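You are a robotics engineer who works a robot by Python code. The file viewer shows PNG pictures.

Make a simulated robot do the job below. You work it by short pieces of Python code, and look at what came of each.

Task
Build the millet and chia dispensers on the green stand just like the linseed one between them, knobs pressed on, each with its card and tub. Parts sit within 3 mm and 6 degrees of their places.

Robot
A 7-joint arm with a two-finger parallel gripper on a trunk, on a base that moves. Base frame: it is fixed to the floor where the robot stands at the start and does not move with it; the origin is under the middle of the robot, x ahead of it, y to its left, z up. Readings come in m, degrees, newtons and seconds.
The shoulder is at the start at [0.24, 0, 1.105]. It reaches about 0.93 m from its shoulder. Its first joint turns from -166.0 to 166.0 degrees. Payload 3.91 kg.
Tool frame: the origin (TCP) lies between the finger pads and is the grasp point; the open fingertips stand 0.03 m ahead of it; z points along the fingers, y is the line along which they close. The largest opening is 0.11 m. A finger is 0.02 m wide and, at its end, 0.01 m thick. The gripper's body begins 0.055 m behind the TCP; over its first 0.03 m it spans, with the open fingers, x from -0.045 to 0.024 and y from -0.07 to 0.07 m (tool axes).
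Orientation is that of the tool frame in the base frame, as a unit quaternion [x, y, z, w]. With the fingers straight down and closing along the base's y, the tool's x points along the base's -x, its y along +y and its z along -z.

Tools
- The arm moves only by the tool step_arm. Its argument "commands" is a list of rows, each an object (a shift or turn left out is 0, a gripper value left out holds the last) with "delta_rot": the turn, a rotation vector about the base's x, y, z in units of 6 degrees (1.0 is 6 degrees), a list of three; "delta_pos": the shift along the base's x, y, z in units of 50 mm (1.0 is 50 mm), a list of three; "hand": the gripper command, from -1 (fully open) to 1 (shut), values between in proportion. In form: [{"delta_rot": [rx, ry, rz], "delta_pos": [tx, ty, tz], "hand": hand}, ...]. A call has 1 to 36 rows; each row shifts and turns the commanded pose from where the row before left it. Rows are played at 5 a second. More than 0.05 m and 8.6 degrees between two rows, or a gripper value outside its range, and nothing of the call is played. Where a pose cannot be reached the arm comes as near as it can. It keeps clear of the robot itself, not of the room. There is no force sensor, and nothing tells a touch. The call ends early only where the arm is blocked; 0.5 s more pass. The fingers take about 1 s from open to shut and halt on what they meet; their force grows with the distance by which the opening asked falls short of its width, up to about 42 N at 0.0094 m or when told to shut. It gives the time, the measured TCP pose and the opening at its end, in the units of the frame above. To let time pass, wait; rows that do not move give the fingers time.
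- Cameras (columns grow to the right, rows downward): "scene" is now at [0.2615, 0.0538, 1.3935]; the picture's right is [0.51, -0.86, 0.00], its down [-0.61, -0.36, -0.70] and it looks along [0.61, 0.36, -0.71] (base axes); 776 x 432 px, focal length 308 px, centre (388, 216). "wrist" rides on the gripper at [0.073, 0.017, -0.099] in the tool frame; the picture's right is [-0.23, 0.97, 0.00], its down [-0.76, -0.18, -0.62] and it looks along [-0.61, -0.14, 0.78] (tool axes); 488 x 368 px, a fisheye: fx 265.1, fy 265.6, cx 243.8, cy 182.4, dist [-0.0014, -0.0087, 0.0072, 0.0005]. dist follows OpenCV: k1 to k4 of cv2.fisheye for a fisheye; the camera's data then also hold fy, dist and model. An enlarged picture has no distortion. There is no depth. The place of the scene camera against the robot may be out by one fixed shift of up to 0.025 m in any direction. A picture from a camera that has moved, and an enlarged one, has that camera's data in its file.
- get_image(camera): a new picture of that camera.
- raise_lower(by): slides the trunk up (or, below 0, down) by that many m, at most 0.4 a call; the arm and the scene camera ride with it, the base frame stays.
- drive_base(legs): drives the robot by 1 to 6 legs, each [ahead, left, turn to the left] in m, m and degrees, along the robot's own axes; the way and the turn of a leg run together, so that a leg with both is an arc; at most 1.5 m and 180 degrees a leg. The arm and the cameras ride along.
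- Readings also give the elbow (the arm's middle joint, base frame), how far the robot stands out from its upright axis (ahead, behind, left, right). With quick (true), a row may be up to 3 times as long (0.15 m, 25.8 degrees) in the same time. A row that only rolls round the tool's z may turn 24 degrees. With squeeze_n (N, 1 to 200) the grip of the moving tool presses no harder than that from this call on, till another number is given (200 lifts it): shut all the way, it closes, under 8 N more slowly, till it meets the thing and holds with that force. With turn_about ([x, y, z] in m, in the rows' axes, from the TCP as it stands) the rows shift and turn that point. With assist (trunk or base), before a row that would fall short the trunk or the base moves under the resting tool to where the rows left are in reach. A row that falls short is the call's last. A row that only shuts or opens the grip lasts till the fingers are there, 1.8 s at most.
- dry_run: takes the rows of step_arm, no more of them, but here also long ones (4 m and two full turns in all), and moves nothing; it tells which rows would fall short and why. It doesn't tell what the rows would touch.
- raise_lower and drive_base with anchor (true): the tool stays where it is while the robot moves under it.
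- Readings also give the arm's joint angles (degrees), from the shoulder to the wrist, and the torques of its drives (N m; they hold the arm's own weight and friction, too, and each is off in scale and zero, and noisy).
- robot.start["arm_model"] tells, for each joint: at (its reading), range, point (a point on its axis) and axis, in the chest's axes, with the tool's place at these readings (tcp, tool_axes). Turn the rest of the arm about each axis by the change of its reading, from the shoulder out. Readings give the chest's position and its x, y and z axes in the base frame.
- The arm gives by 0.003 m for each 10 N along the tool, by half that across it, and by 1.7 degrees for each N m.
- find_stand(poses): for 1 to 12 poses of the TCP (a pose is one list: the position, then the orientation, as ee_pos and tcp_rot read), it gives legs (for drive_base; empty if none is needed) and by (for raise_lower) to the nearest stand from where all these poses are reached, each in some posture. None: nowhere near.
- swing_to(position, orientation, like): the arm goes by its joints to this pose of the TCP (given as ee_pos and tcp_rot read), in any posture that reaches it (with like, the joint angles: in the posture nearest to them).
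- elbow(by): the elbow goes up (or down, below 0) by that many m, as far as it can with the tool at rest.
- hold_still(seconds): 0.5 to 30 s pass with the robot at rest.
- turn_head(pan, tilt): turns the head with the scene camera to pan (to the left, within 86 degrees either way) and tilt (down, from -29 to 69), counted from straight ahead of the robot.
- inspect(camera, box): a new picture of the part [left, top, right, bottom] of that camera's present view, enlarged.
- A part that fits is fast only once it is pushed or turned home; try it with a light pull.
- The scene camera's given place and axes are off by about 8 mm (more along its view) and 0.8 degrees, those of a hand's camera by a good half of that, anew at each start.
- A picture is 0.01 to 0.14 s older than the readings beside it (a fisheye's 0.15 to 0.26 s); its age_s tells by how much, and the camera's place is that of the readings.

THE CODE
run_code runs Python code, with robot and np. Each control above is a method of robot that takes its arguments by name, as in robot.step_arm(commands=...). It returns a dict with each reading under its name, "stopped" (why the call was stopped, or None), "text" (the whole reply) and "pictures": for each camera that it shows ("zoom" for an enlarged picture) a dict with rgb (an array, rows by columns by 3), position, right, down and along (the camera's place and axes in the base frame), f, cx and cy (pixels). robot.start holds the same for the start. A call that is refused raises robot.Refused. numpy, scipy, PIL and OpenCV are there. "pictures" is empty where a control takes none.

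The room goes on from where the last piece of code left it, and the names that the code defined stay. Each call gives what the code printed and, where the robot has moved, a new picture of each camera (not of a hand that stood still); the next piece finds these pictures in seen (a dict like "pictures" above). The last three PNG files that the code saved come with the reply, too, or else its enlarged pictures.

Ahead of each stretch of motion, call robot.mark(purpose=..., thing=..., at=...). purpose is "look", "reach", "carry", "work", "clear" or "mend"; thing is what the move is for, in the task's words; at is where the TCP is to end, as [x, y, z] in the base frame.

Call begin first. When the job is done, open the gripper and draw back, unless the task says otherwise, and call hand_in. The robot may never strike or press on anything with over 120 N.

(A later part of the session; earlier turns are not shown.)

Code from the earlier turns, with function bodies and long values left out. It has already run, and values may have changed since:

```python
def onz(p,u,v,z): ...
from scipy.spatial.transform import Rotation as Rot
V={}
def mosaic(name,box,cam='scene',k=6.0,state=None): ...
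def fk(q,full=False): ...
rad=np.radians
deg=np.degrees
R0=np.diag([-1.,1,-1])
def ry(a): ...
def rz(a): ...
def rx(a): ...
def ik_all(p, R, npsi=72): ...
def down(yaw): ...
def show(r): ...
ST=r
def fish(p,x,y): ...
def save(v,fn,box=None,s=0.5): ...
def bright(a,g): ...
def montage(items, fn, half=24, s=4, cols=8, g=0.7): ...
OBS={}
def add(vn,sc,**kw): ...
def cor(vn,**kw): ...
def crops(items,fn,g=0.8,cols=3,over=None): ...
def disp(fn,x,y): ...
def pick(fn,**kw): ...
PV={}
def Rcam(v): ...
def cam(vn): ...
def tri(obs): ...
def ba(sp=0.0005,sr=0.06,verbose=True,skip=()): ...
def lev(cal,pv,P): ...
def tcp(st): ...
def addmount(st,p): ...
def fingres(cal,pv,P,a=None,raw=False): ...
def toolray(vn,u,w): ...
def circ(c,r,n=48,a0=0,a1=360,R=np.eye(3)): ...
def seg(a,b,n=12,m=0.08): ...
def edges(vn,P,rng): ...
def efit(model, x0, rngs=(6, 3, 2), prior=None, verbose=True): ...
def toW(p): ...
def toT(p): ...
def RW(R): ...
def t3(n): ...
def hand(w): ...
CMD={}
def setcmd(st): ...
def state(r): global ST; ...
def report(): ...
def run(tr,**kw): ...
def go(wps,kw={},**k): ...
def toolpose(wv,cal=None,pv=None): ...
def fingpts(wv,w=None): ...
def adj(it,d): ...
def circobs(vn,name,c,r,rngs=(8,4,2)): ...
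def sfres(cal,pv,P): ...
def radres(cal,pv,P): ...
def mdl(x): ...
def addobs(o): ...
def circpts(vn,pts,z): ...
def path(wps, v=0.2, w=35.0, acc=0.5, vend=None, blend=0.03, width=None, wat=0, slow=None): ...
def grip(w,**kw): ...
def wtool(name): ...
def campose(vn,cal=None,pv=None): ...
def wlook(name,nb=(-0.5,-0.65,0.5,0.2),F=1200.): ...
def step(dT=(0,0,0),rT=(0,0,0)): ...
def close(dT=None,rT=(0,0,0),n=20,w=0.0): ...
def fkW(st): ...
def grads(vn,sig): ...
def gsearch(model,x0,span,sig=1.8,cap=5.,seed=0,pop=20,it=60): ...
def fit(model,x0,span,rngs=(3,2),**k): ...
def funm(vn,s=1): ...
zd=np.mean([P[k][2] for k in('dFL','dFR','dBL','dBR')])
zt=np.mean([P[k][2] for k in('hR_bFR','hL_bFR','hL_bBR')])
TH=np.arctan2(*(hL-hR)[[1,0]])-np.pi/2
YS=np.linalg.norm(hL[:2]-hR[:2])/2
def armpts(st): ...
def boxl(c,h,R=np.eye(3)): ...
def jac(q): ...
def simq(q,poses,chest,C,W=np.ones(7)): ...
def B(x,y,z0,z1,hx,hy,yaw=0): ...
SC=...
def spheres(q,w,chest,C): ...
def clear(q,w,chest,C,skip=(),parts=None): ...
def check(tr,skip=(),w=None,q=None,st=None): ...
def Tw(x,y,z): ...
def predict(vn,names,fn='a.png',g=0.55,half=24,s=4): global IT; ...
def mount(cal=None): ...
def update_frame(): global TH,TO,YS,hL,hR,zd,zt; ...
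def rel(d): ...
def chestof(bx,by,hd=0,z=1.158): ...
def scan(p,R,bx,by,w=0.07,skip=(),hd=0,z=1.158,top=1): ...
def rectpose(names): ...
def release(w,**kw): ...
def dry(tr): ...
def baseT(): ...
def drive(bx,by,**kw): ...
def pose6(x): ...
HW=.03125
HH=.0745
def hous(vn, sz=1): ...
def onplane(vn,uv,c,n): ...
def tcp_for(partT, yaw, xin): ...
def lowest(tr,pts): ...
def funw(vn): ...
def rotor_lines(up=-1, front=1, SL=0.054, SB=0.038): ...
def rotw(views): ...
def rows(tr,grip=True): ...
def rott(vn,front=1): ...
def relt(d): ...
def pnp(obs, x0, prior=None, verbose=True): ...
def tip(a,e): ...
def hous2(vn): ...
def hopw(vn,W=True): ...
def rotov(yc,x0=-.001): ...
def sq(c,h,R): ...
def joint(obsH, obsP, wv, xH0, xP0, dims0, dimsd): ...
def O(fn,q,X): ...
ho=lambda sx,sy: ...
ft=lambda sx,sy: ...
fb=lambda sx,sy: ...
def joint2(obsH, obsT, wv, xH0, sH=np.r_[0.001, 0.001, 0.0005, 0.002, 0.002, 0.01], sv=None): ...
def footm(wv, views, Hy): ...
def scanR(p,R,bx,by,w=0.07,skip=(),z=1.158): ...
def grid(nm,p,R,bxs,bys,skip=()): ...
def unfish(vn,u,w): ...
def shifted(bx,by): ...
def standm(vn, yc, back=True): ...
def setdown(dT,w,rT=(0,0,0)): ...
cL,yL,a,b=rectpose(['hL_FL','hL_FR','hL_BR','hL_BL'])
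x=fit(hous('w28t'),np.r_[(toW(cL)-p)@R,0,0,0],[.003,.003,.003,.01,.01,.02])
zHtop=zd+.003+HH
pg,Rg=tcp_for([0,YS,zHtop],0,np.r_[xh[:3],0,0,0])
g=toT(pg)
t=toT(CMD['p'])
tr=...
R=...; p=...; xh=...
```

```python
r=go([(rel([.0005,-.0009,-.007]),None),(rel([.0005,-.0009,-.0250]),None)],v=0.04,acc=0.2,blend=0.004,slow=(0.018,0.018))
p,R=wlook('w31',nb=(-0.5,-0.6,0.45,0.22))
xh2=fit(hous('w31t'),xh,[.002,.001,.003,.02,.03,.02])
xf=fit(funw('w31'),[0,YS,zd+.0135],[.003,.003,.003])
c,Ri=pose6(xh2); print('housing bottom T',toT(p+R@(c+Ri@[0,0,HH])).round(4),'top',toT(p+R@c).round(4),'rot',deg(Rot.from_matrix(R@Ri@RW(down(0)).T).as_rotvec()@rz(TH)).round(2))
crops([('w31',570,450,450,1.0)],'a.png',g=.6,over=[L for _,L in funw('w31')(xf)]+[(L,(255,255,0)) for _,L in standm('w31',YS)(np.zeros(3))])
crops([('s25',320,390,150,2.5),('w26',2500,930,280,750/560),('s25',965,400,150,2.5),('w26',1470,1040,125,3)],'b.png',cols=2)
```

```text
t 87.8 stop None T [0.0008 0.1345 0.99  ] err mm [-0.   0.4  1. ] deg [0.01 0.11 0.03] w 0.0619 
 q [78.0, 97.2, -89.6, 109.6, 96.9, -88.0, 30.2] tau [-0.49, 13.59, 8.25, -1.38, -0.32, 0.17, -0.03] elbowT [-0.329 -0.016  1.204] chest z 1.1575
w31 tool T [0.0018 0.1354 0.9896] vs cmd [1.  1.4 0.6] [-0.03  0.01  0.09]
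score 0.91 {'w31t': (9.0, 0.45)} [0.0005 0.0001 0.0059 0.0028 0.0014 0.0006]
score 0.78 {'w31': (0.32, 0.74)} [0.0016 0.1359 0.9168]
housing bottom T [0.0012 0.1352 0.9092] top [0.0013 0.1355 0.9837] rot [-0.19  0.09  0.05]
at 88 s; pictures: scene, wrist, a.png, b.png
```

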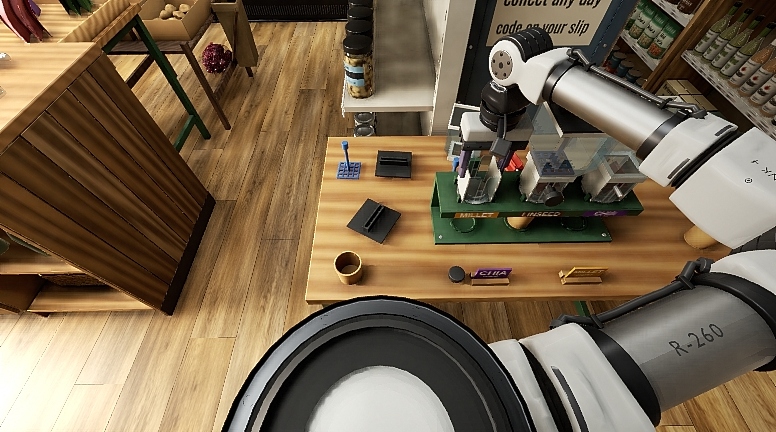

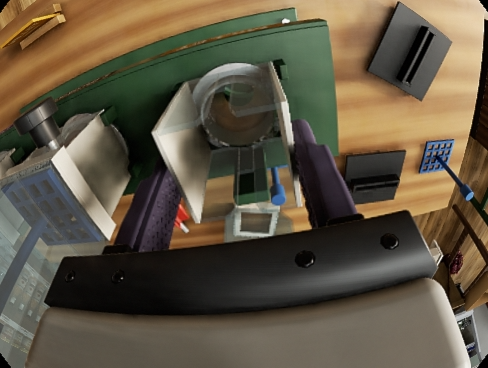

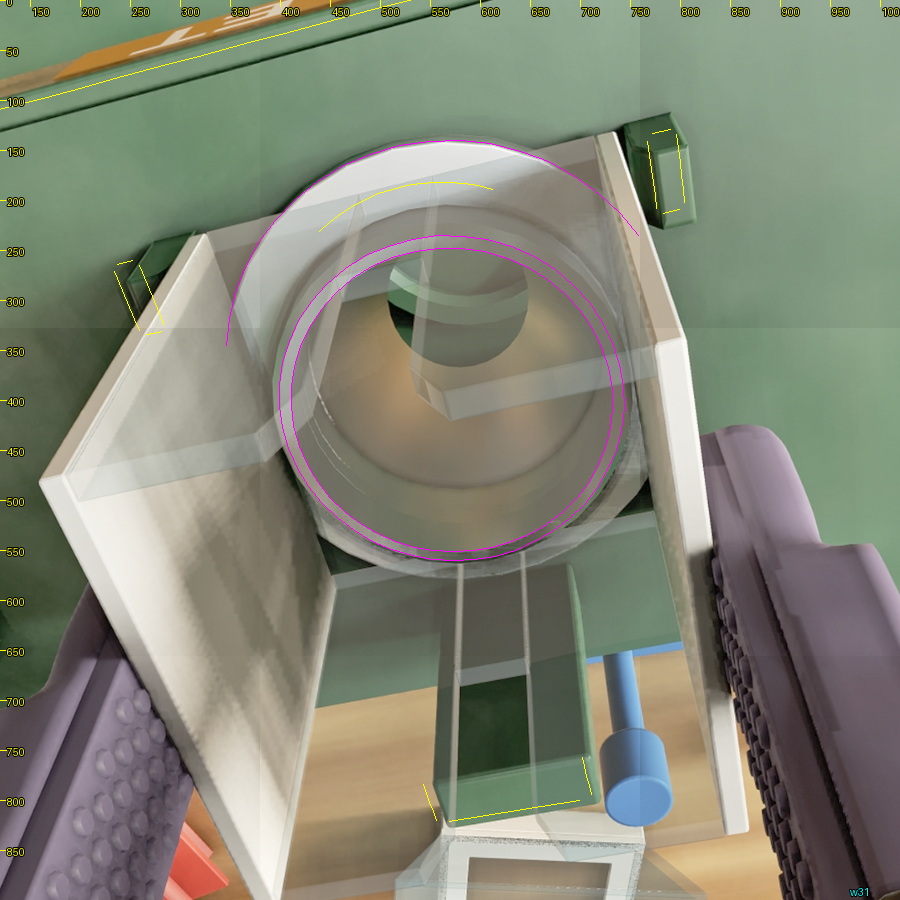

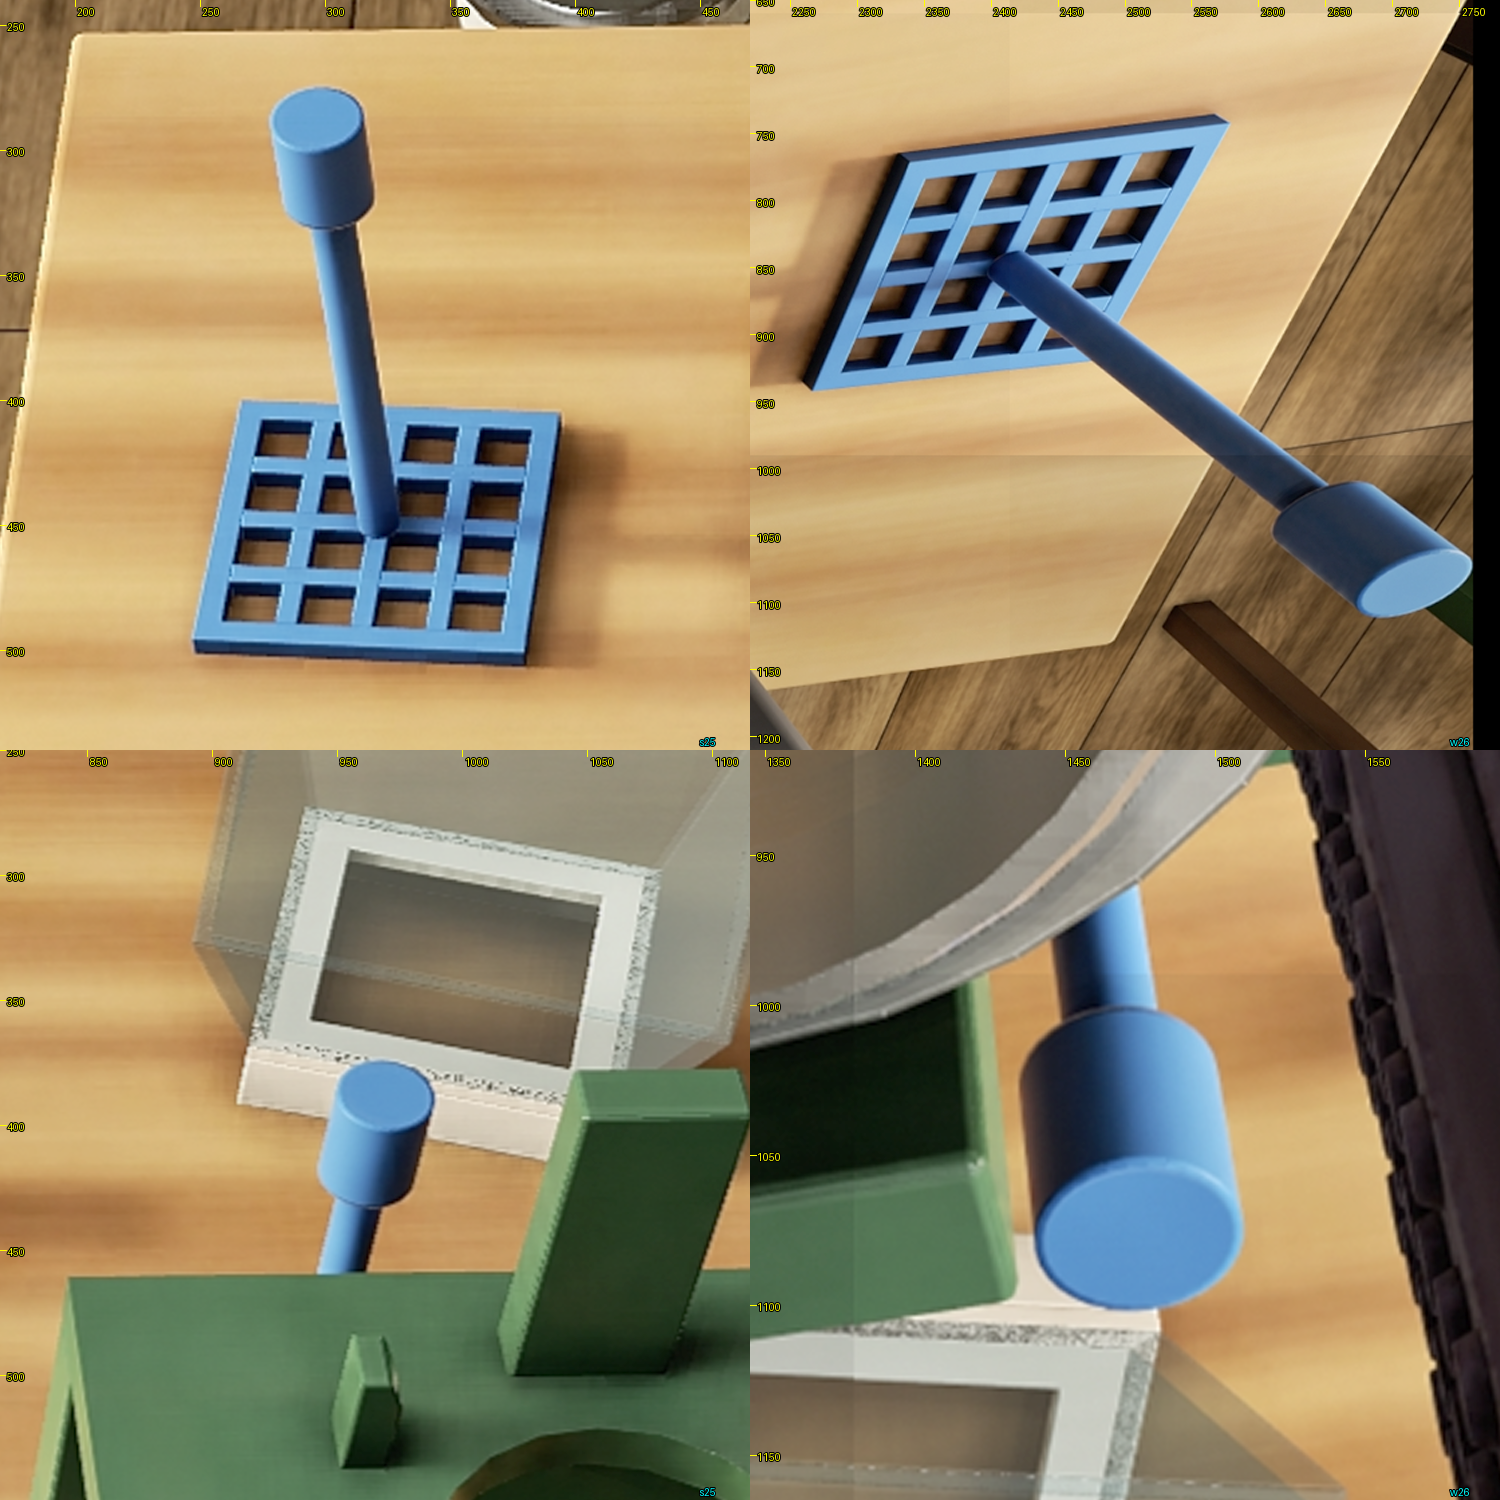

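```python
pick('b',g1_BR=[(562,412),(813,390)],g1_FR=[(527,654),(909,162)],g1_FL=[(192,638),(1229,123)],g1_BL=[(242,399)],g1_h=[(317,119),(1414,583)],g2_h=[(386,1096),(1139,1234)])
PV['w26']=np.r_[-rz(TH)@[.0008,-.0001,.0009],0,0,0]
for n in('g1_BR','g1_FR','g1_FL','g1_h','g2_h'): print(n,t3(n).round(4))
G1=np.array([toT(onz(cam('s25'),*OBS[('s25',n)],zt+.004)) for n in('g1_FL','g1_FR','g1_BR','g1_BL')]); print(G1.round(4),G1.mean(0))
print('g2 back edge',[toT(onz(cam('s1'),u,w,zt+.004)).round(4) for u,w in[(1232,606),(1318,607.5)]])
print('head r',np.linalg.norm(onz(cam('w26'),*disp('b',1035,1240)[1],.884)-onz(cam('w26'),*disp('b',1244,1228)[1],.884))/2)
SC['houM']=B(0,YS,zd,zHtop,.032,.032)
def swivel_to(q,chest,C,q2=None,dz=None):
    p,R=fk(q); S=[s for s in ik_all(p,R,360) if s[0][1]>0 and s[0][2]<0 and s[0][5]*q[5]>0]
    if q2 is not None: return min([s for s in S if s[0][2]<q[2]+.01],key=lambda s:abs(deg(s[0][1])-q2))
def tilt(yaw,a): return rz(rad(yaw))@ry(rad(-a))@R0   # wrist leans toward the camera's side by a
g2=t3('g2_h'); chest=np.array(ST['chest position']); C_=np.array(ST['chest axes']).T
def grasp_pose(head,yaw,a,depth=.009,fromtip=.009):
    R=tilt(yaw,a); return toW(np.array(head)-[0,0,depth]-R[:,2]*(.03-fromtip)),RW(R)
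pG,RG=grasp_pose(g2,-90,12); print(toT(pG))
sv=dict(CMD); t=toT(CMD['p']); CMD['w']=.078
tr0=path([(Tw(t[0],t[1]+.003,1.045),None)],v=.15); Q0=check(tr0,skip=('houM',)); CMD['p']=tr0[-1][0]
tr1=path([(Tw(.05,.19,1.045),RW(tilt(-45,6))),(pG+rz(TH)@[0,.005,.09],RG),(pG+[0,0,.04],None),(pG,None)],v=.18,w=40,blend=.02,width=.04,wat=.2)
for q2 in(None,110,116,121):
    q=Q0[-1] if q2 is None else swivel_to(Q0[-1],chest,C_,q2)[0]; print('elbow z',(fk(q,True)[2][3][2]+chest[2]).round(3)); check(tr1,q=q,skip=('grate2',))
CMD.update(sv)
```

```text
g1_BR [0.2122 0.393  0.783 ]
g1_FR [0.1514 0.3973 0.7824]
g1_FL [0.1568 0.4593 0.7815]
g1_h [0.1846 0.4265 0.8808]
g2_h [0.118  0.1494 0.8827]
[[0.1559 0.4591 0.7826]
 [0.1509 0.3972 0.7826]
 [0.2127 0.393  0.7826]
 [0.2172 0.4545 0.7826]] [0.18417877 0.42596307 0.78262227]
g2 back edge [array([0.1505, 0.154 , 0.7826]), array([0.1493, 0.1172, 0.7826])]
head r 0.00786261415580192
[0.11800494 0.15376961 0.89421986]
4 rows; clear {'finger': (0.03, 'finger', 'lin', 0), 'hand': (0.014, 'body', 'lin', 0), 'arm': (0.045, 'wrist', 'linC', 0)} 
 q end [ 78. 101. -84. 108. 102. -92.  30.] limit margin [ 86.  23.  58.  38.  62.  23. 142.]
elbow z 1.23
16 rows; clear {'finger': (0.02, 'finger', 'wall', 14), 'hand': (0.006, 'body', 'postL', 15), 'arm': (0.011, 'elbow', 'lin', 15)} 
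 q end [  55.   97. -106.   88.   87.  -80.  123.] limit margin [86. 18. 41. 39. 62. 23. 49.]
elbow z 1.279
16 rows; clear {'finger': (0.02, 'finger', 'wall', 14), 'hand': (0.006, 'body', 'postL', 15), 'arm': (0.034, 'elbow', 'linC', 15)} 
 q end [  51.  105. -117.   88.   97.  -71.  122.] limit margin [86.  8. 30. 39. 55. 32. 50.]
elbow z 1.314
16 rows; clear {'finger': (0.02, 'finger', 'wall', 14), 'hand': (0.006, 'body', 'postL', 15), 'arm': (0.049, 'elbow', 'linC', 15)} 
 q end [  48.  111. -125.   88.  104.  -64.  121.] limit margin [86.  1. 22. 39. 50. 38. 51.]
elbow z 1.338
16 rows; clear {'finger': (0.02, 'finger', 'wall', 14), 'hand': (0.006, 'body', 'postL', 15), 'arm': (0.058, 'flange', 'houM', 15)} 
 q end [  44.  115. -131.   88.  110.  -60.  120.] limit margin [87. -4. 16. 39. 45. 42. 52.]
at 88 s; pictures: none, as the robot has not moved
```

```python
robot.mark(purpose='clear',thing='housing',at=list(rel([0,0,.055])))
setdown((.0008,.0007,-.0024),.078)
t=toT(CMD['p'])
r=go([(Tw(t[0]+.002,t[1]+.003,1.045),None)],v=.15)
pG,RG=grasp_pose([.118,.1494,.8827],-91.9,12,depth=.007,fromtip=.006)
robot.mark(purpose='reach',thing='grate',at=list(pG))
r=robot.elbow(by=0.07); state(r); print(r['text'][:200]); report()
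tr1=path([(Tw(.05,.19,1.045),RW(tilt(-45,6))),(pG+rz(TH)@[0,.004,.09],RG),(pG+[0,0,.04],None)],v=.18,w=40,blend=.02,width=.045,wat=.2,slow=(.005,.05))
Q=check(tr1,skip=('grate2',))
```

```text
t 88.8 stop None T [0.0007 0.1358 0.9845] err mm [-0.9  1.1 -2.1] deg [ 0.11 -0.01  0.03] w 0.0779 
 q [77.9, 96.9, -89.9, 109.8, 96.5, -87.8, 30.4] tau [-0.99, 14.79, 9.56, -0.98, -0.09, 0.09, 0.04] elbowT [-0.326 -0.018  1.201] chest z 1.1574
t 90.0 stop None T [0.0049 0.1373 1.0456] err mm [ 1.2 -0.4  0.6] deg [ 0.11 -0.01  0.03] w 0.0779 
 q [77.5, 101.3, -84.8, 107.6, 102.3, -91.5, 29.5] tau [-1.23, 14.94, 9.34, -1.78, 0.05, -0.04, 0.02] elbowT [-0.324 -0.01   1.232] chest z 1.1587
t: 90.8
ee_pos: [0.7256, 0.3894, 1.0456]
tcp_rot: [-0.115, 0.993, 0.0, -0.001]
grip_width: 0.0779
joint angles: [77.7, 112.8, -93.2, 107.7, 111.0, -80.5, 26.3]
joint torques: [-1.14, 13.15, 8.64, -3.3
t 90.8 stop None T [0.0044 0.1376 1.0456] err mm [ 0.8 -0.1  0.6] deg [0.01 0.11 0.03] w 0.0779 
 q [77.7, 112.8, -93.2, 107.7, 111.0, -80.5, 26.3] tau [-1.14, 13.15, 8.64, -3.36, 0.0, 0.03, -0.01] elbowT [-0.329  0.007  1.296] chest z 1.1584
16 rows; clear {'finger': (0.021, 'finger', 'houM', 8), 'hand': (0.022, 'body', 'lin', 0), 'arm': (0.062, 'flange', 'linC', 0)} 
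 q end [  50.  112. -118.   89.  104.  -71.  122.] limit margin [87.  4. 29. 39. 53. 35. 50.]
at 91 s; pictures: scene, wrist
```

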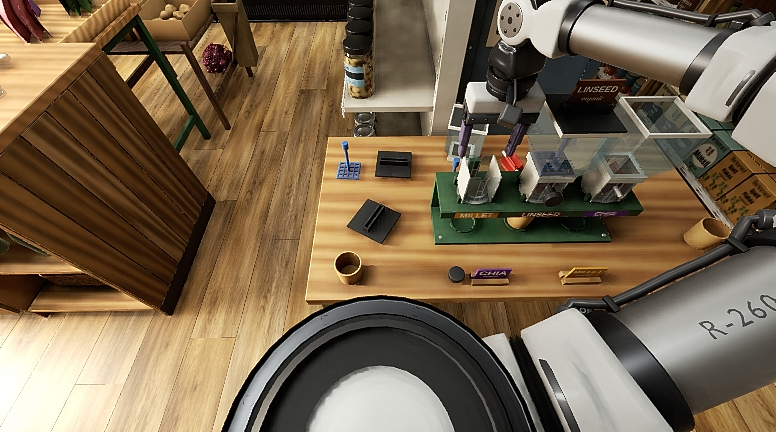

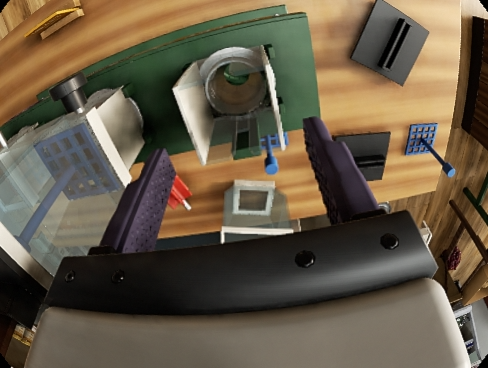

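```python
p,R=wlook('w32',nb=(-0.45,-0.7,0.4,0.2))
def hous3(vn):
    def m(x):
        c=toW(x[:3]); R=RW(down(x[3])); L=[]
        for s in(1,-1):
            for y in(HW,HW-.003): L.append(seg([-HW,s*y,0],[HW,s*y,0],14))
            L.append(seg([HW,s*HW,0],[HW,s*HW,HH*.8],12))
            for xx in (HW,HW-.003,-HW,-HW+.003): L.append(seg([xx,s*.011,0],[xx,s*(HW-.003),0],5))
        return [(vn,c+l@R.T) for l in L]
    return m
xo=fit(hous3('w32'),[0,YS,zHtop,0],[.003,.003,.003,2]); xs=fit(standm('w32',YS),[0,0,0],[.003,.003,.002]); print('housing rel stand',(xo[:3]-xs).round(4))
tr1=path([(Tw(.06,.185,1.05),RW(tilt(-45,6))),(Tw(.108,.16,1.03),RW(tilt(-80,11))),(pG+rz(TH)@[0,.002,.08],RG),(pG+[0,0,.035],None)],v=.18,w=40,blend=.02,width=.045,wat=.2,slow=(.005,.05))
Q=check(tr1,skip=('grate2',))
if dry(tr1): r=run(tr1)
crops([('w32',530,470,330,1.2)],'a.png',g=.6,over=[L for _,L in hous3('w32')(xo)]+[(L,(255,255,0)) for _,L in standm('w32',YS)(xs)])
```

```text
w32 tool T [0.0046 0.1387 1.0443] vs cmd [ 1.   0.9 -0.7] [-0.14  0.06  0.04]
score 0.86 {'w32': (1.89, 0.46)} [0.0008 0.136  0.984  0.1935]
score 0.81 {'w32': (1.23, 0.49)} [0.0021 0.001  0.0008]
housing rel stand [-0.0014  0.135   0.9832]
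16 rows; clear {'finger': (0.023, 'finger', 'wall', 15), 'hand': (0.022, 'body', 'lin', 0), 'arm': (0.061, 'elbow', 'linC', 15)} 
 q end [  50.  112. -118.   89.  104.  -70.  122.] limit margin [87.  4. 29. 39. 53. 35. 50.]
['every row is in reach']
t 94.3 stop None T [0.1168 0.1567 0.9338] err mm [-1.3  2.3 -0.4] deg [0.09 0.07 0.38] w 0.0447 
 q [55.0, 100.0, -103.9, 88.9, 90.4, -83.0, 123.6] tau [-1.35, 17.4, 9.1, -2.27, -0.32, 0.0, -0.06] elbowT [-0.202  0.053  1.211] chest z 1.1584
at 94 s; pictures: scene, wrist, a.png
```

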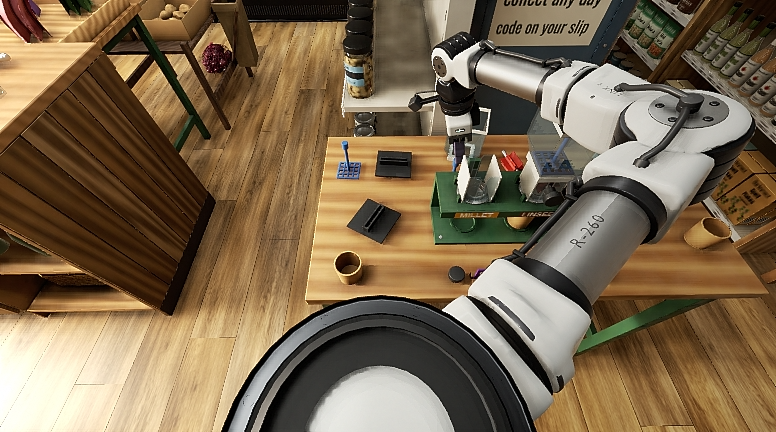

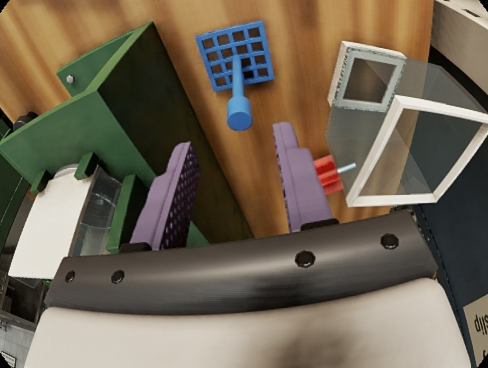

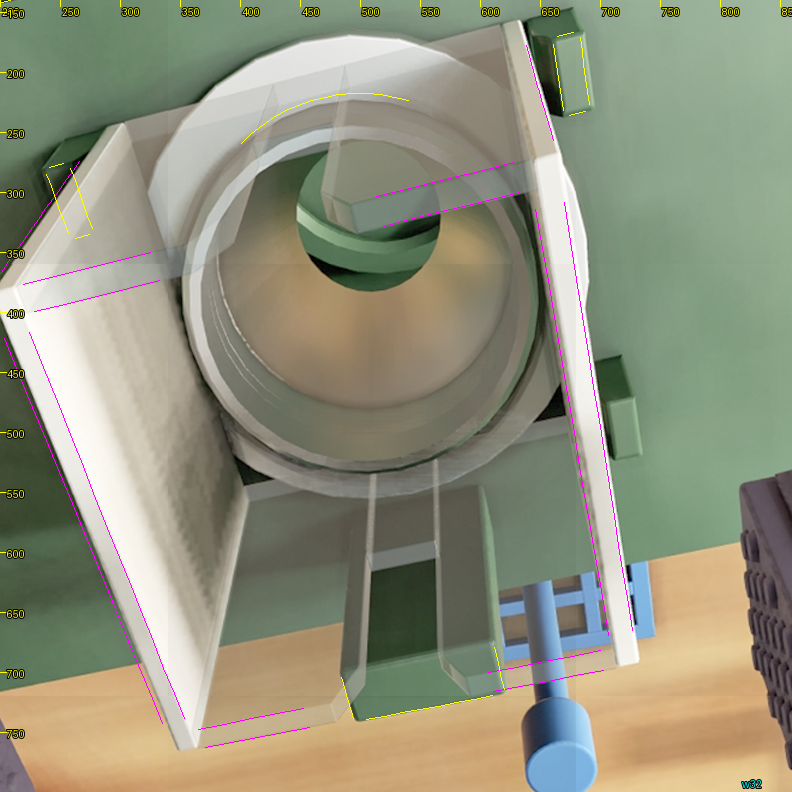

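```python
def now(skip=()): return clear(rad(ST['joint angles']),ST['grip_width'],np.array(ST['chest position']),np.array(ST['chest axes']).T,skip)
print(now(('grate2',)))
p,R=wlook('w33',nb=(-0.3,-0.8,1.15,0.2))
GW=.031; GH=.1035
def gratem(vn,head=True):
    def m(x):
        c=toW(x[:3]); R=RW(down(x[3])); L=[]
        z=GH-.004
        for s in(1,-1):
            L.append(seg([-GW,s*GW,z],[GW,s*GW,z],14)); L.append(seg([s*GW,-GW,z],[s*GW,GW,z],14))
            for y in(.0255,): L.append(seg([-y,s*y,z],[y,s*y,z],14)); L.append(seg([s*y,-y,z],[s*y,y,z],14))
        if head: L.append(circ([0,0,0],.0077,n=30))
        return [(vn,c+l@R.T) for l in L]
    return m
xg=fit(gratem('w33'),[.118,.1494,.8822,-2],[.003,.003,.002,4])
print('head in tool',((toW(xg[:3])-p)@R*1e3).round(1),'want',((toW([.118,.1494,.8827])-pG)@RG*1e3).round(1))
tr=path([(pG,RG)],v=.06,acc=.25,slow=(.005,.03)); Q=check(tr,skip=('grate2',))
crops([('w33',330,400,330,1.5)],'a.png',g=.7,over=[L for _,L in gratem('w33')(xg)])
save(V['w33'],'b.png',s=.7)
```

```text
{'finger': (0.023, 'finger', 'wall'), 'hand': (0.025, 'body', 'houM'), 'arm': (0.032, 'elbow', 'linC')}
w33 tool T [0.1163 0.1563 0.9342] vs cmd [-1.9  1.9  0. ] [0.07 0.07 0.32]
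score 0.91 {'w33': (9.0, 0.27)} [ 0.1196  0.1503  0.8824 -2.4049]
head in tool [ 5.   3.5 51.9] want [-1.5  0.  17.2]
5 rows; clear {'finger': (0.018, 'finger', 'wall', 2), 'hand': (0.01, 'body', 'postL', 4), 'arm': (0.015, 'elbow', 'lin', 4)} 
 q end [  54.   97. -106.   88.   88.  -81.  124.] limit margin [109.  24.  41.  58.  74.  32.  48.]
at 94 s; pictures: a.png, b.png
```

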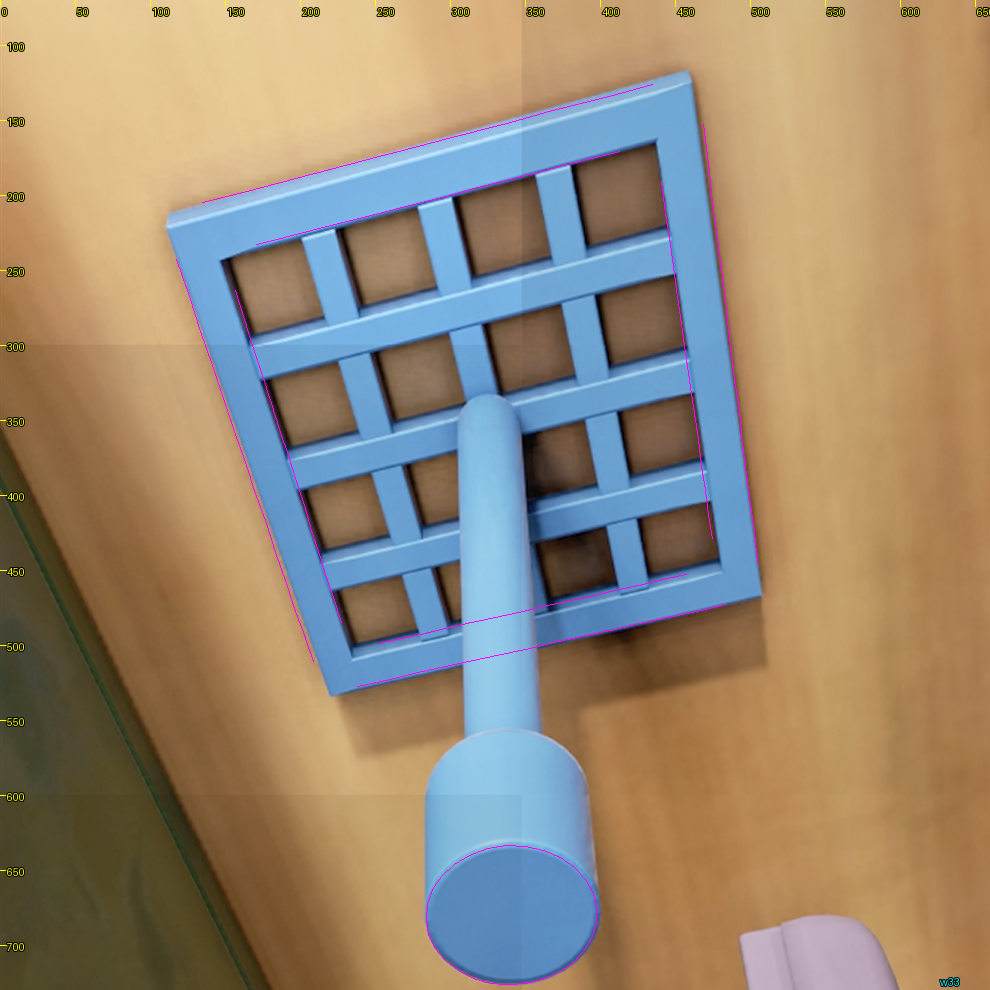

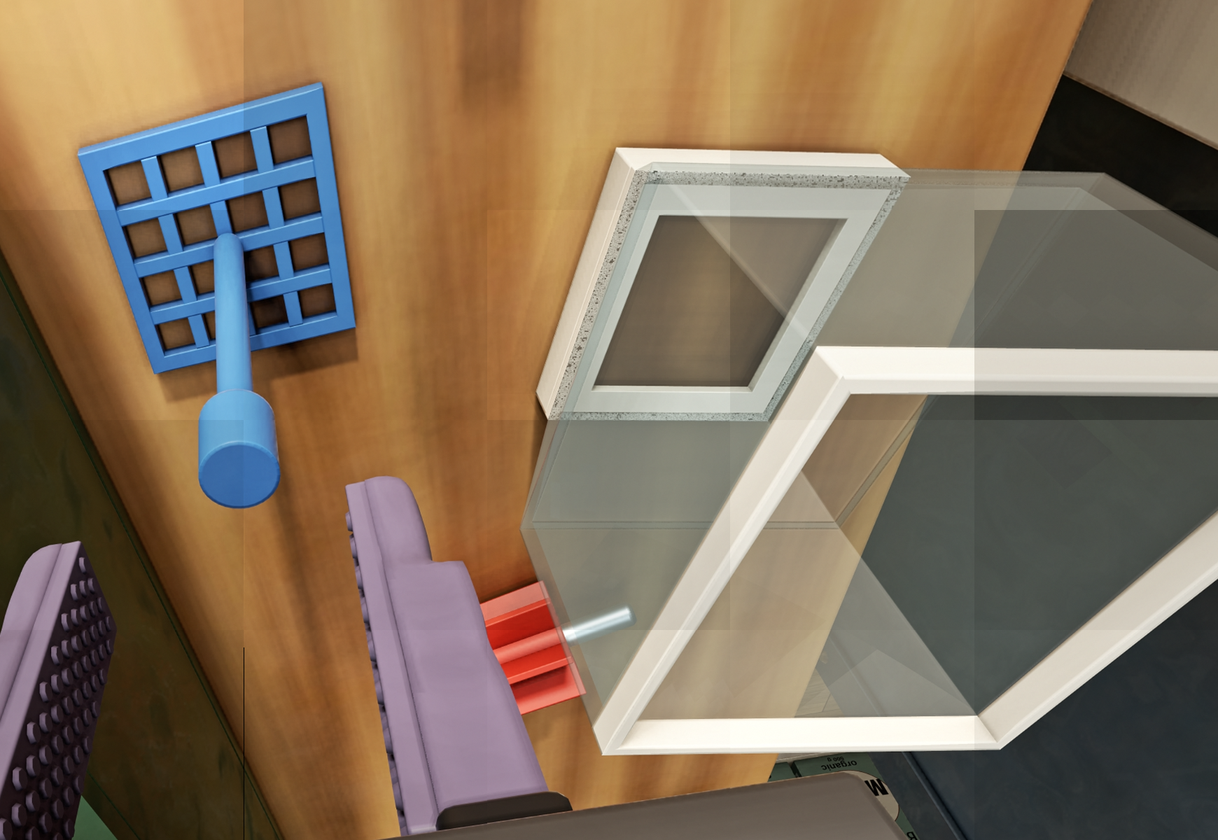

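```python
r=robot.elbow(by=0.05); state(r); report()
r=go([(relt([.002,.0032,.011]),None),(relt([.0065,.0032,.0340]),None)],v=.06,acc=.25,blend=.005,slow=(.005,.03)); print(now(('grate2',)))
p,R=wlook('w34',nb=(-0.3,-0.7,0.3,0.1))
GW=.0305
def gratem(vn,head=True):
    def m(x):
        c=toW(x[:3]); R=RW(down(x[3])); L=[]; z=GH-.004
        for s in(1,-1):
            for y in(GW,.025): L.append(seg([-y,s*y,z],[y,s*y,z],14)); L.append(seg([s*y,-y,z],[s*y,y,z],14))
        if head: L.append(circ([0,0,0],.0077,n=30))
        return [(vn,c+l@R.T) for l in L]
    return m
xg=fit(gratem('w34'),[.119,.15,.8822,-2.2],[.003,.003,.002,3]); print('head in tool',((toW(xg[:3])-p)@R*1e3).round(1))
crops([('w34',360,480,480,1.0)],'a.png',g=.7,over=[L for _,L in gratem('w34')(xg)])
```

```text
t 95.4 stop None T [0.1185 0.1563 0.9343] err mm [0.3 1.9 0.1] deg [ 0.01 -0.04 -0.02] w 0.0447 
 q [51.5, 109.4, -114.8, 88.8, 100.7, -73.4, 123.0] tau [-1.24, 17.65, 8.14, -3.5, -0.3, -0.13, 0.03] elbowT [-0.194  0.074  1.262] chest z 1.1569
t 96.7 stop None T [0.1214 0.1551 0.9005] err mm [0.  1.5 0.9] deg [-0.07  0.04 -0.1 ] w 0.0447 
 q [50.0, 106.0, -117.3, 87.1, 98.2, -71.1, 123.8] tau [-1.45, 18.2, 8.23, -3.05, -0.28, -0.08, -0.06] elbowT [-0.184  0.073  1.245] chest z 1.1605
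{'finger': (0.022, 'finger', 'wall'), 'hand': (0.014, 'body', 'postL'), 'arm': (0.035, 'elbow', 'linC')}
w34 tool T [0.1213 0.1558 0.8999] vs cmd [-0.1  2.2  0.3] [ 0.04  0.08 -0.2 ]
score 0.87 {'w34': (9.0, 0.32)} [ 0.1213  0.1517  0.8813 -1.8085]
head in tool [-0.2  0.2 19. ]
at 97 s; pictures: scene, wrist, a.png
```

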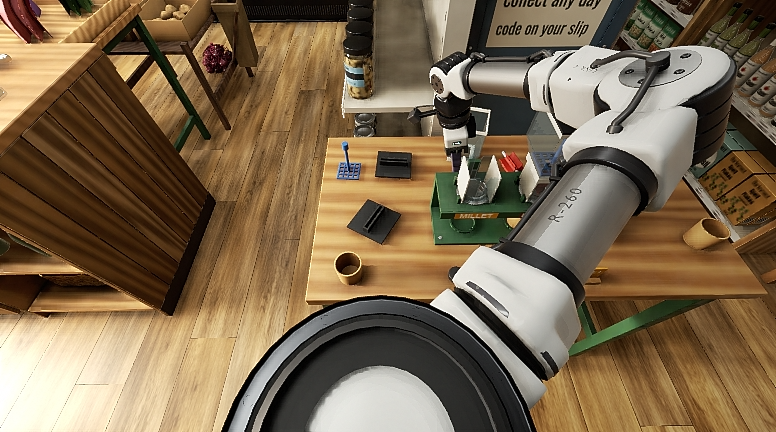

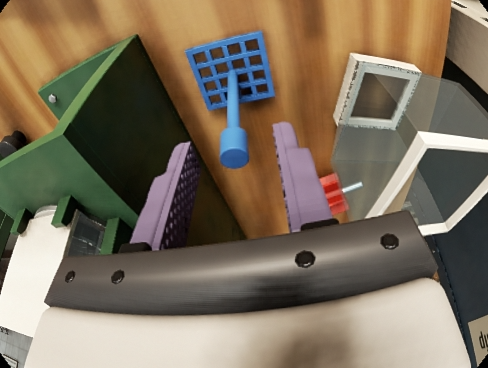

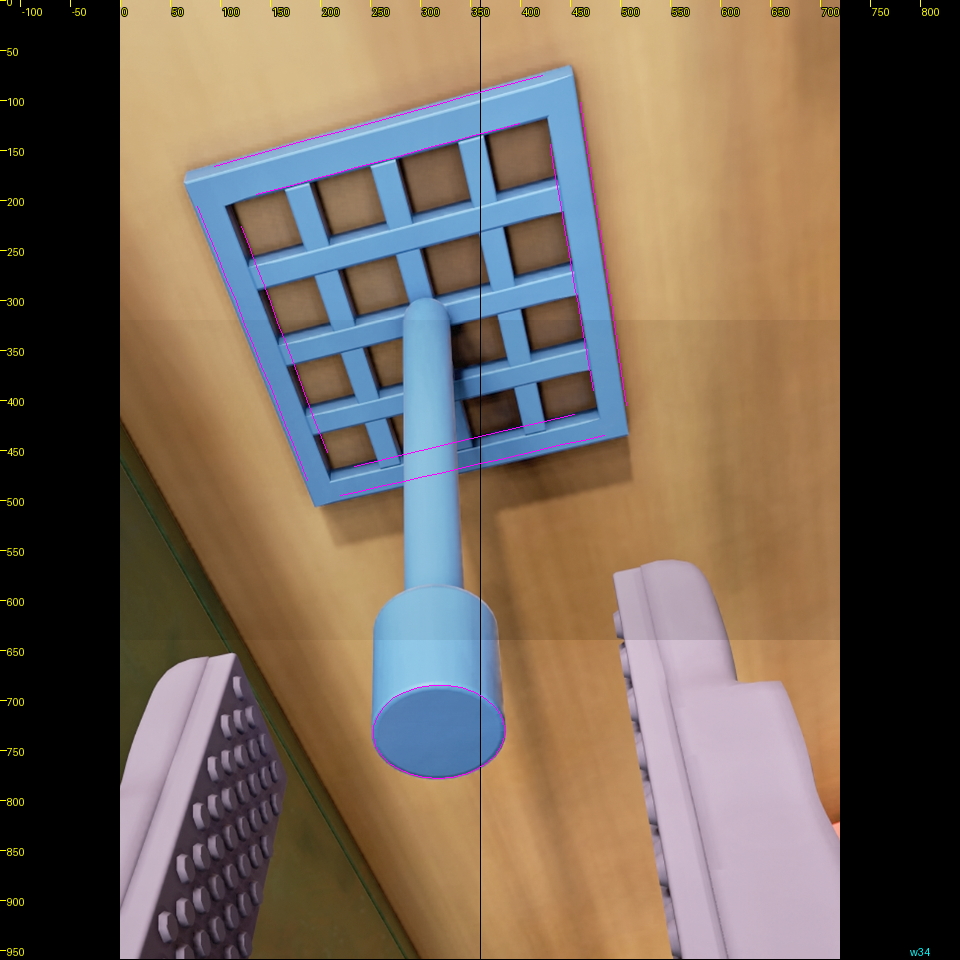

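```python
r=close((0,0,-.0015),n=20)
p,R=wlook('w35',nb=(-0.3,-0.7,0.3,0.1))
crops([('w35t',330,440,400,1.5)],'a.png',g=.8)
```

```text
t 99.5 stop None T [0.1225 0.1546 0.8977] err mm [ 1.1  1.  -0.4] deg [-0.07  0.04 -0.1 ] w 0.0146 
 q [50.1, 105.7, -117.4, 87.0, 98.0, -71.0, 123.7] tau [-1.45, 18.62, 8.11, -2.97, -0.22, -0.07, -0.02] elbowT [-0.184  0.074  1.243] chest z 1.1605
w35 tool T [0.1211 0.155  0.8992] vs cmd [-0.2  1.4  1.1] [ 0.01 -0.02 -0.13]
at 100 s; pictures: scene, wrist, a.png
```

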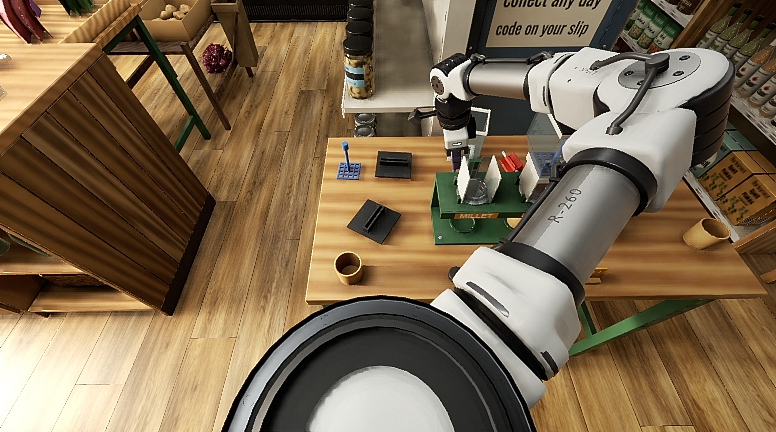

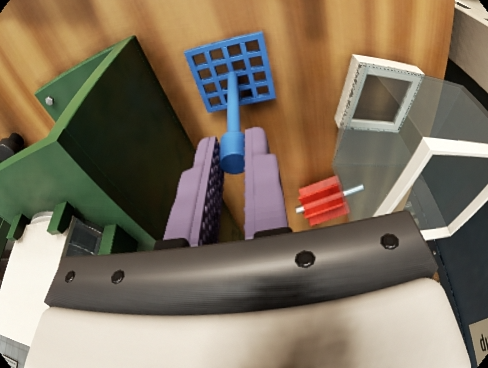

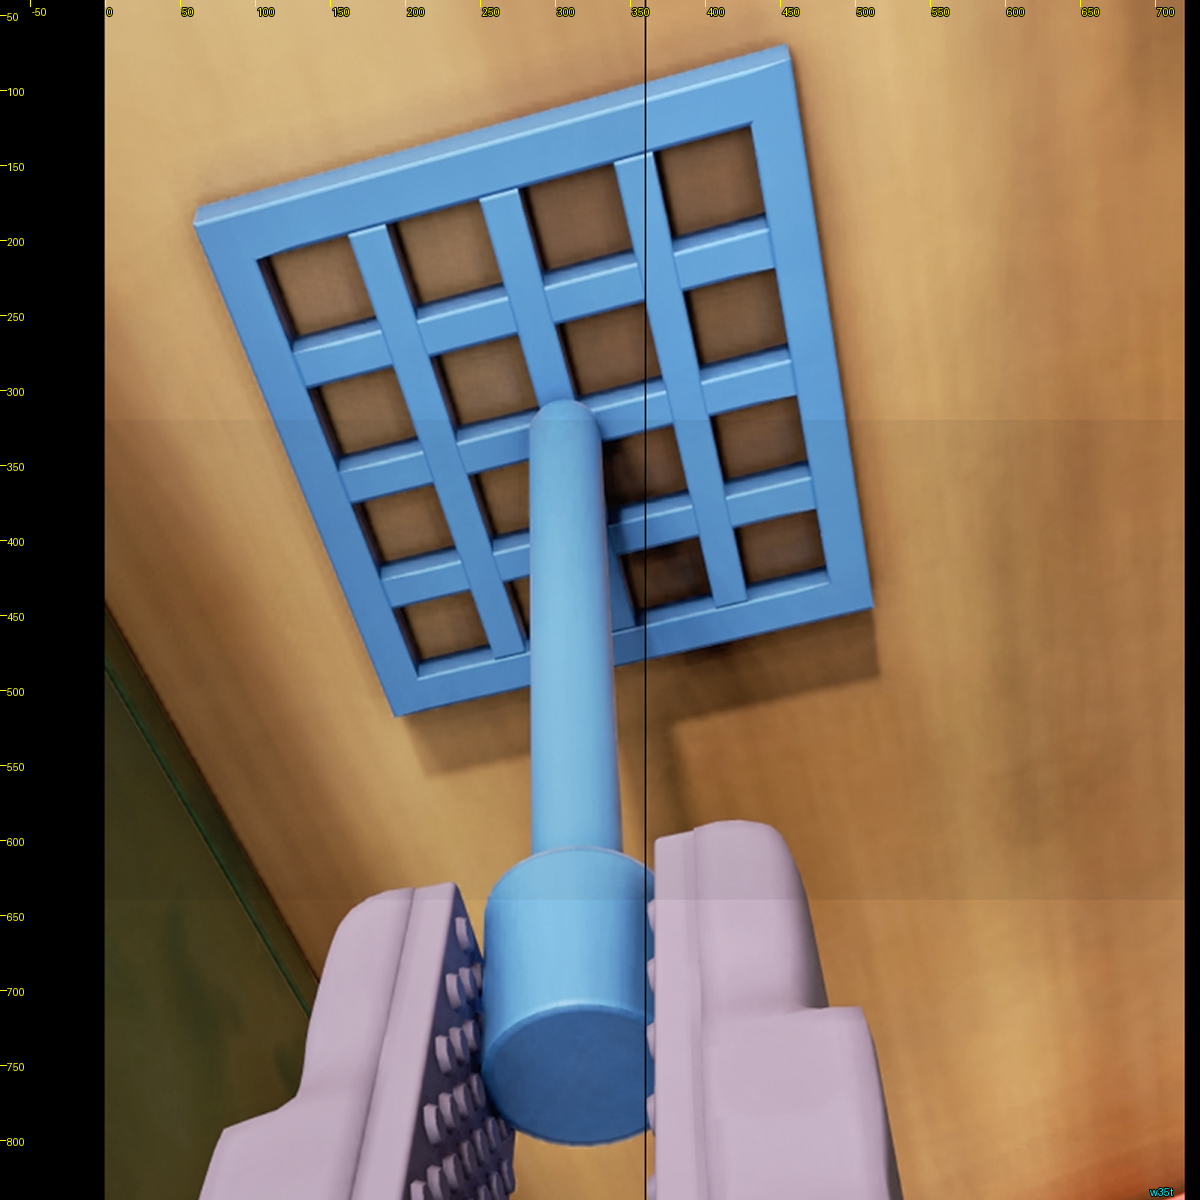

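```python
qs=[(193,226),(790,57),(874,606),(395,716),(257,261),(752,121),(829,584),(417,679)]
A_=np.array([toT(onz(cam('w35'),*disp('a',*q)[1],zt+.004)) for q in qs]); print(np.linalg.norm(A_[:4]-np.roll(A_[:4],1,0),axis=1),np.linalg.norm(A_[4:]-np.roll(A_[4:],1,0),axis=1),A_[:4].mean(0))
GW=.0308; GI=.0252; GH=.1035
def grob(fn,qs,hd):
    sg=[(1,-1),(1,1),(-1,1),(-1,-1)]
    return [O(fn,q,[sx*h,sy*h,GH-.004]) for q,(sx,sy),h in zip(qs,sg*2,[GW]*4+[GI]*4) if q]+([O(fn,hd,[0,0,0])] if hd else [])
xg=pnp(grob('a',qs,(582,1074)),[0,0,.0175,0,rad(12),0],prior=[.003,.001,.002,.03,.03,.05])
SC.pop('grate2')
def heldclear(tr,pts,skip=()):
    pts=np.array(pts); best=[]
    for i,(p,R,_) in enumerate(tr):
        X=toT(p+pts@R.T); b=(9,'')
        for n,(c,h,Rb) in SC.items():
            if n in skip: continue
            d=np.abs((X-c)@Rb)-h; d=(np.linalg.norm(np.maximum(d,0),axis=1)+np.minimum(d.max(1),0)).min()
            if d<b[0]: b=(d,n)
        best.append('%d%s'%(b[0]*1000,b[1]))
    print('held',' '.join(best))
def boxpts(x,h,z0,z1,n=5):
    c,R=pose6(x); g=np.linspace(-1,1,n); return np.array([c+R@[a*h[0],b*h[1],z] for a in g for b in g for z in np.linspace(z0,z1,3) if abs(a)==1 or abs(b)==1 or z==z1])
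zfloor=.9848
xC=-.0015
pg,Rg=tcp_for([xC,-YS,zfloor+GH],0,xg); g=toT(pg); print(g)
t=toT(CMD['p'])
tr=path([(Tw(t[0],t[1],1.0),None),(Tw(t[0]-.005,t[1]+.005,1.14),RW(tilt(-65,12))),(Tw(0,.16,1.22),RW(tilt(-30,12))),(Tw(-.085,.07,1.245),Rg),(Tw(-.08,-.06,1.248),None),(Tw(g[0]-.002,g[1]+.003,1.245),None),(Tw(g[0],g[1],1.228),None)],v=0.2,w=40,blend=0.025,slow=(.005,.05))
Q=check(tr,w=.015); heldclear(tr,boxpts(xg,(GW,GW),GH-.004,GH),skip=('table',))
qn=swivel_to(rad(ST['joint angles']),None,None,96) if False else None
dry(tr)
```

```text
[0.06186276 0.06238797 0.06213089 0.06224158] [0.05248249 0.05275925 0.05301728 0.0527696 ] [0.12063254 0.14912908 0.78262227]
pnp [ 0.3  0.4 13.6] [ 0.15 11.11 -0.41] res [-2.2 -4.   0.7 -3.6  2.1  2.6 -0.6  3.8  4.4  0.5 -4.8  5.8 -3.  -2.7  3.4 -3.   0.4  0.6] sd [0.2 0.1 0.3 1.3 1.8 1.5]
[-0.00381495 -0.13551718  1.10169776]
23 rows; clear {'finger': (0.036, 'finger', 'wall', 0), 'hand': (0.017, 'body', 'postL', 0), 'arm': (0.039, 'elbow', 'linC', 0)} 
 q end [  81.  110.  -75.   60.  104. -101.  -16.] limit margin [65. -1. 30. 40. 46. 13. 49.]
held 24plate 26wall 26wall 25wall 41postL 46postL 56houM 63houM 63lin 63lin 64lin 51lin 31lin 17lin 19lin 21lin 22lin 23lin 23lin 27hopC 23hopC 17hopC 9hopC
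['every row is in reach']
at 100 s; pictures: scene, wrist
```

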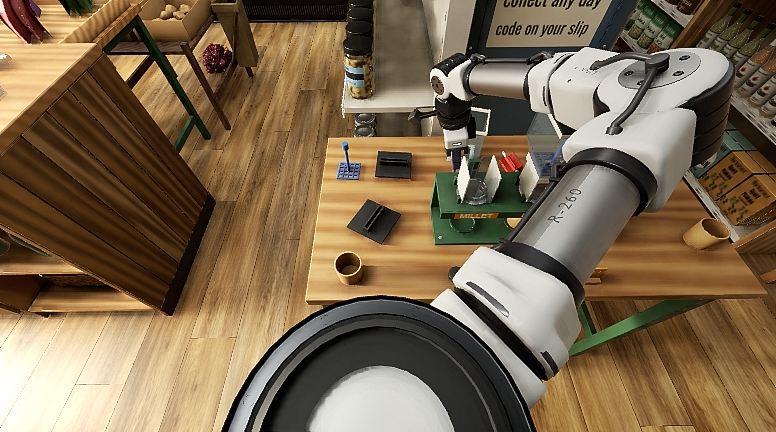

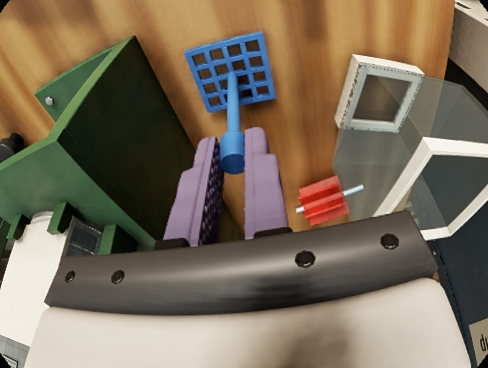

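```python
GW=.031; GI=.0263
xg=pnp(grob('a',qs,(582,1074)),[0,0,.0175,0,rad(12),0],prior=[.003,.001,.002,.03,.03,.05])
pg,Rg=tcp_for([xC,-YS,zfloor+GH],0,xg); g=toT(pg); print(g)
tr=path([(Tw(t[0],t[1],1.0),None),(Tw(t[0]-.005,t[1]+.005,1.14),RW(tilt(-65,12))),(Tw(0,.16,1.23),RW(tilt(-30,12))),(Tw(-.085,.07,1.255),Rg),(Tw(-.08,-.06,1.255),None),(Tw(g[0]-.002,g[1]+.003,1.25),None),(Tw(g[0],g[1],1.232),None)],v=0.2,w=40,blend=0.025,slow=(.005,.05))
heldclear(tr,boxpts(xg,(GW,GW),GH-.004,GH),skip=('table',))
robot.mark(purpose='carry',thing='grate',at=list(pg))
if dry(tr): r=run(tr); print(now())
```

```text
pnp [-2.1 -0.3 17.3] [-0.05 11.95 -0.39] res [ 0.2 -1.2 -0.6  1.   0.1  0.8  0.6  0.7 -1.7 -1.6 -0.9  1.3  1.1 -0.8  1.2 -0.3  0.4  0. ] sd [0.2 0.1 0.3 1.3 1.9 1.5]
[-0.00709938 -0.13471961  1.10477491]
held 24plate 26wall 26wall 25wall 40postL 44postL 54houM 62houM 62lin 61lin 62lin 51lin 33lin 22lin 26lin 28lin 28lin 27lin 21linC 29hopC 25hopC 18hopC 10hopC
['every row is in reach']
t 104.5 stop None T [-0.0088 -0.1339  1.2324] err mm [-1.7  0.8  0.4] deg [ 0.06 -0.07 -0.08] w 0.0146 
 q [80.8, 106.4, -68.9, 60.8, 98.6, -104.7, -15.4] tau [-1.71, 19.9, 7.32, -0.81, 0.02, 0.32, -0.02] elbowT [-0.349 -0.006  1.271] chest z 1.1582
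{'finger': (0.088, 'finger', 'linC'), 'hand': (0.129, 'body', 'linC'), 'arm': (0.184, 'flange', 'linC')}
at 104 s; pictures: scene, wrist
```

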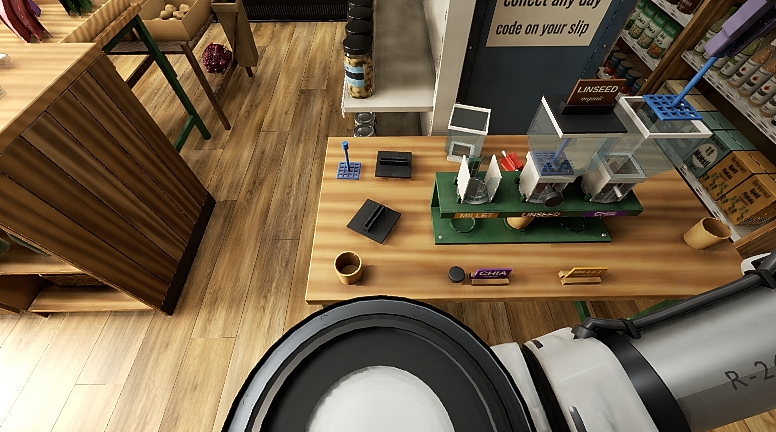

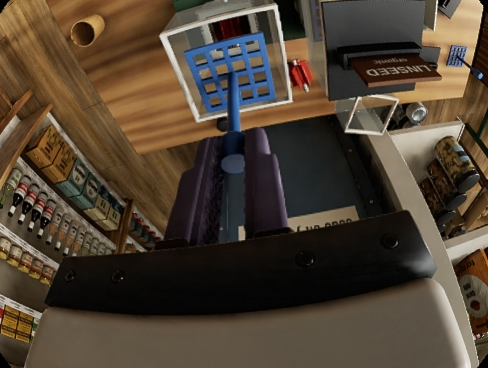

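```python
p,R=wlook('w36',nb=(-0.45,-0.9,1.15,-0.05))
v=mosaic('s36',[520,70,740,215],state=ST)
def sqm(vn,hs,z=0):
    def m(x):
        c=toW(x[:3]); R=RW(down(x[3])); L=[]
        for s in(1,-1):
            for y in hs: L.append(seg([-y,s*y,z],[y,s*y,z],14)); L.append(seg([s*y,-y,z],[s*y,y,z],14))
        return [(v_,c+l@R.T) for v_ in vn for l in L]
    return m
xo=fit(sqm(['w36'],(.049,.046)),[-.002,-YS,1.1,0],[.003,.003,.003,2])
xo2=fit(sqm(['s36','s22'],(.049,.046)),[-.002,-YS,1.1,0],[.003,.003,.003,2])
c,Ri=pose6(xg); print('plate T',toT(p+R@(c+Ri@[0,0,GH])).round(4),deg(Rot.from_matrix(R@Ri@RW(down(0)).T).as_rotvec()@rz(TH)).round(2))
ov=[L for _,L in sqm(['w36'],(.049,.046))(xo)]+[(sq(p+R@(c+Ri@[0,0,GH-.004]),GW,R@Ri),(0,255,255)),(sq(Tw(0,0,1.1047),.0495,rz(TH)),(0,255,0))]
crops([('w36',480,480,480,0.8),('w36',1400,480,480,0.8)],'a.png',g=.6,over=ov)
crops([('s36',660,440,640,1.1)],'b.png',g=.7,over=ov)
```

```text
w36 tool T [-0.008  -0.1329  1.2333] vs cmd [-0.9  1.8  1.3] [ 0.11 -0.02  0.04]
score 0.94 {'w36': (0.62, 0.57)} [ 0.     -0.1347  1.0988 -0.3974]
score 0.87 {'s36': (1.24, 0.39), 's22': (0.66, 0.54)} [-0.0043 -0.1337  1.1011 -0.3134]
plate T [-0.0024 -0.133   1.1133] [ 0.11 -0.02  0.04]
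at 104 s; pictures: a.png, b.png
```

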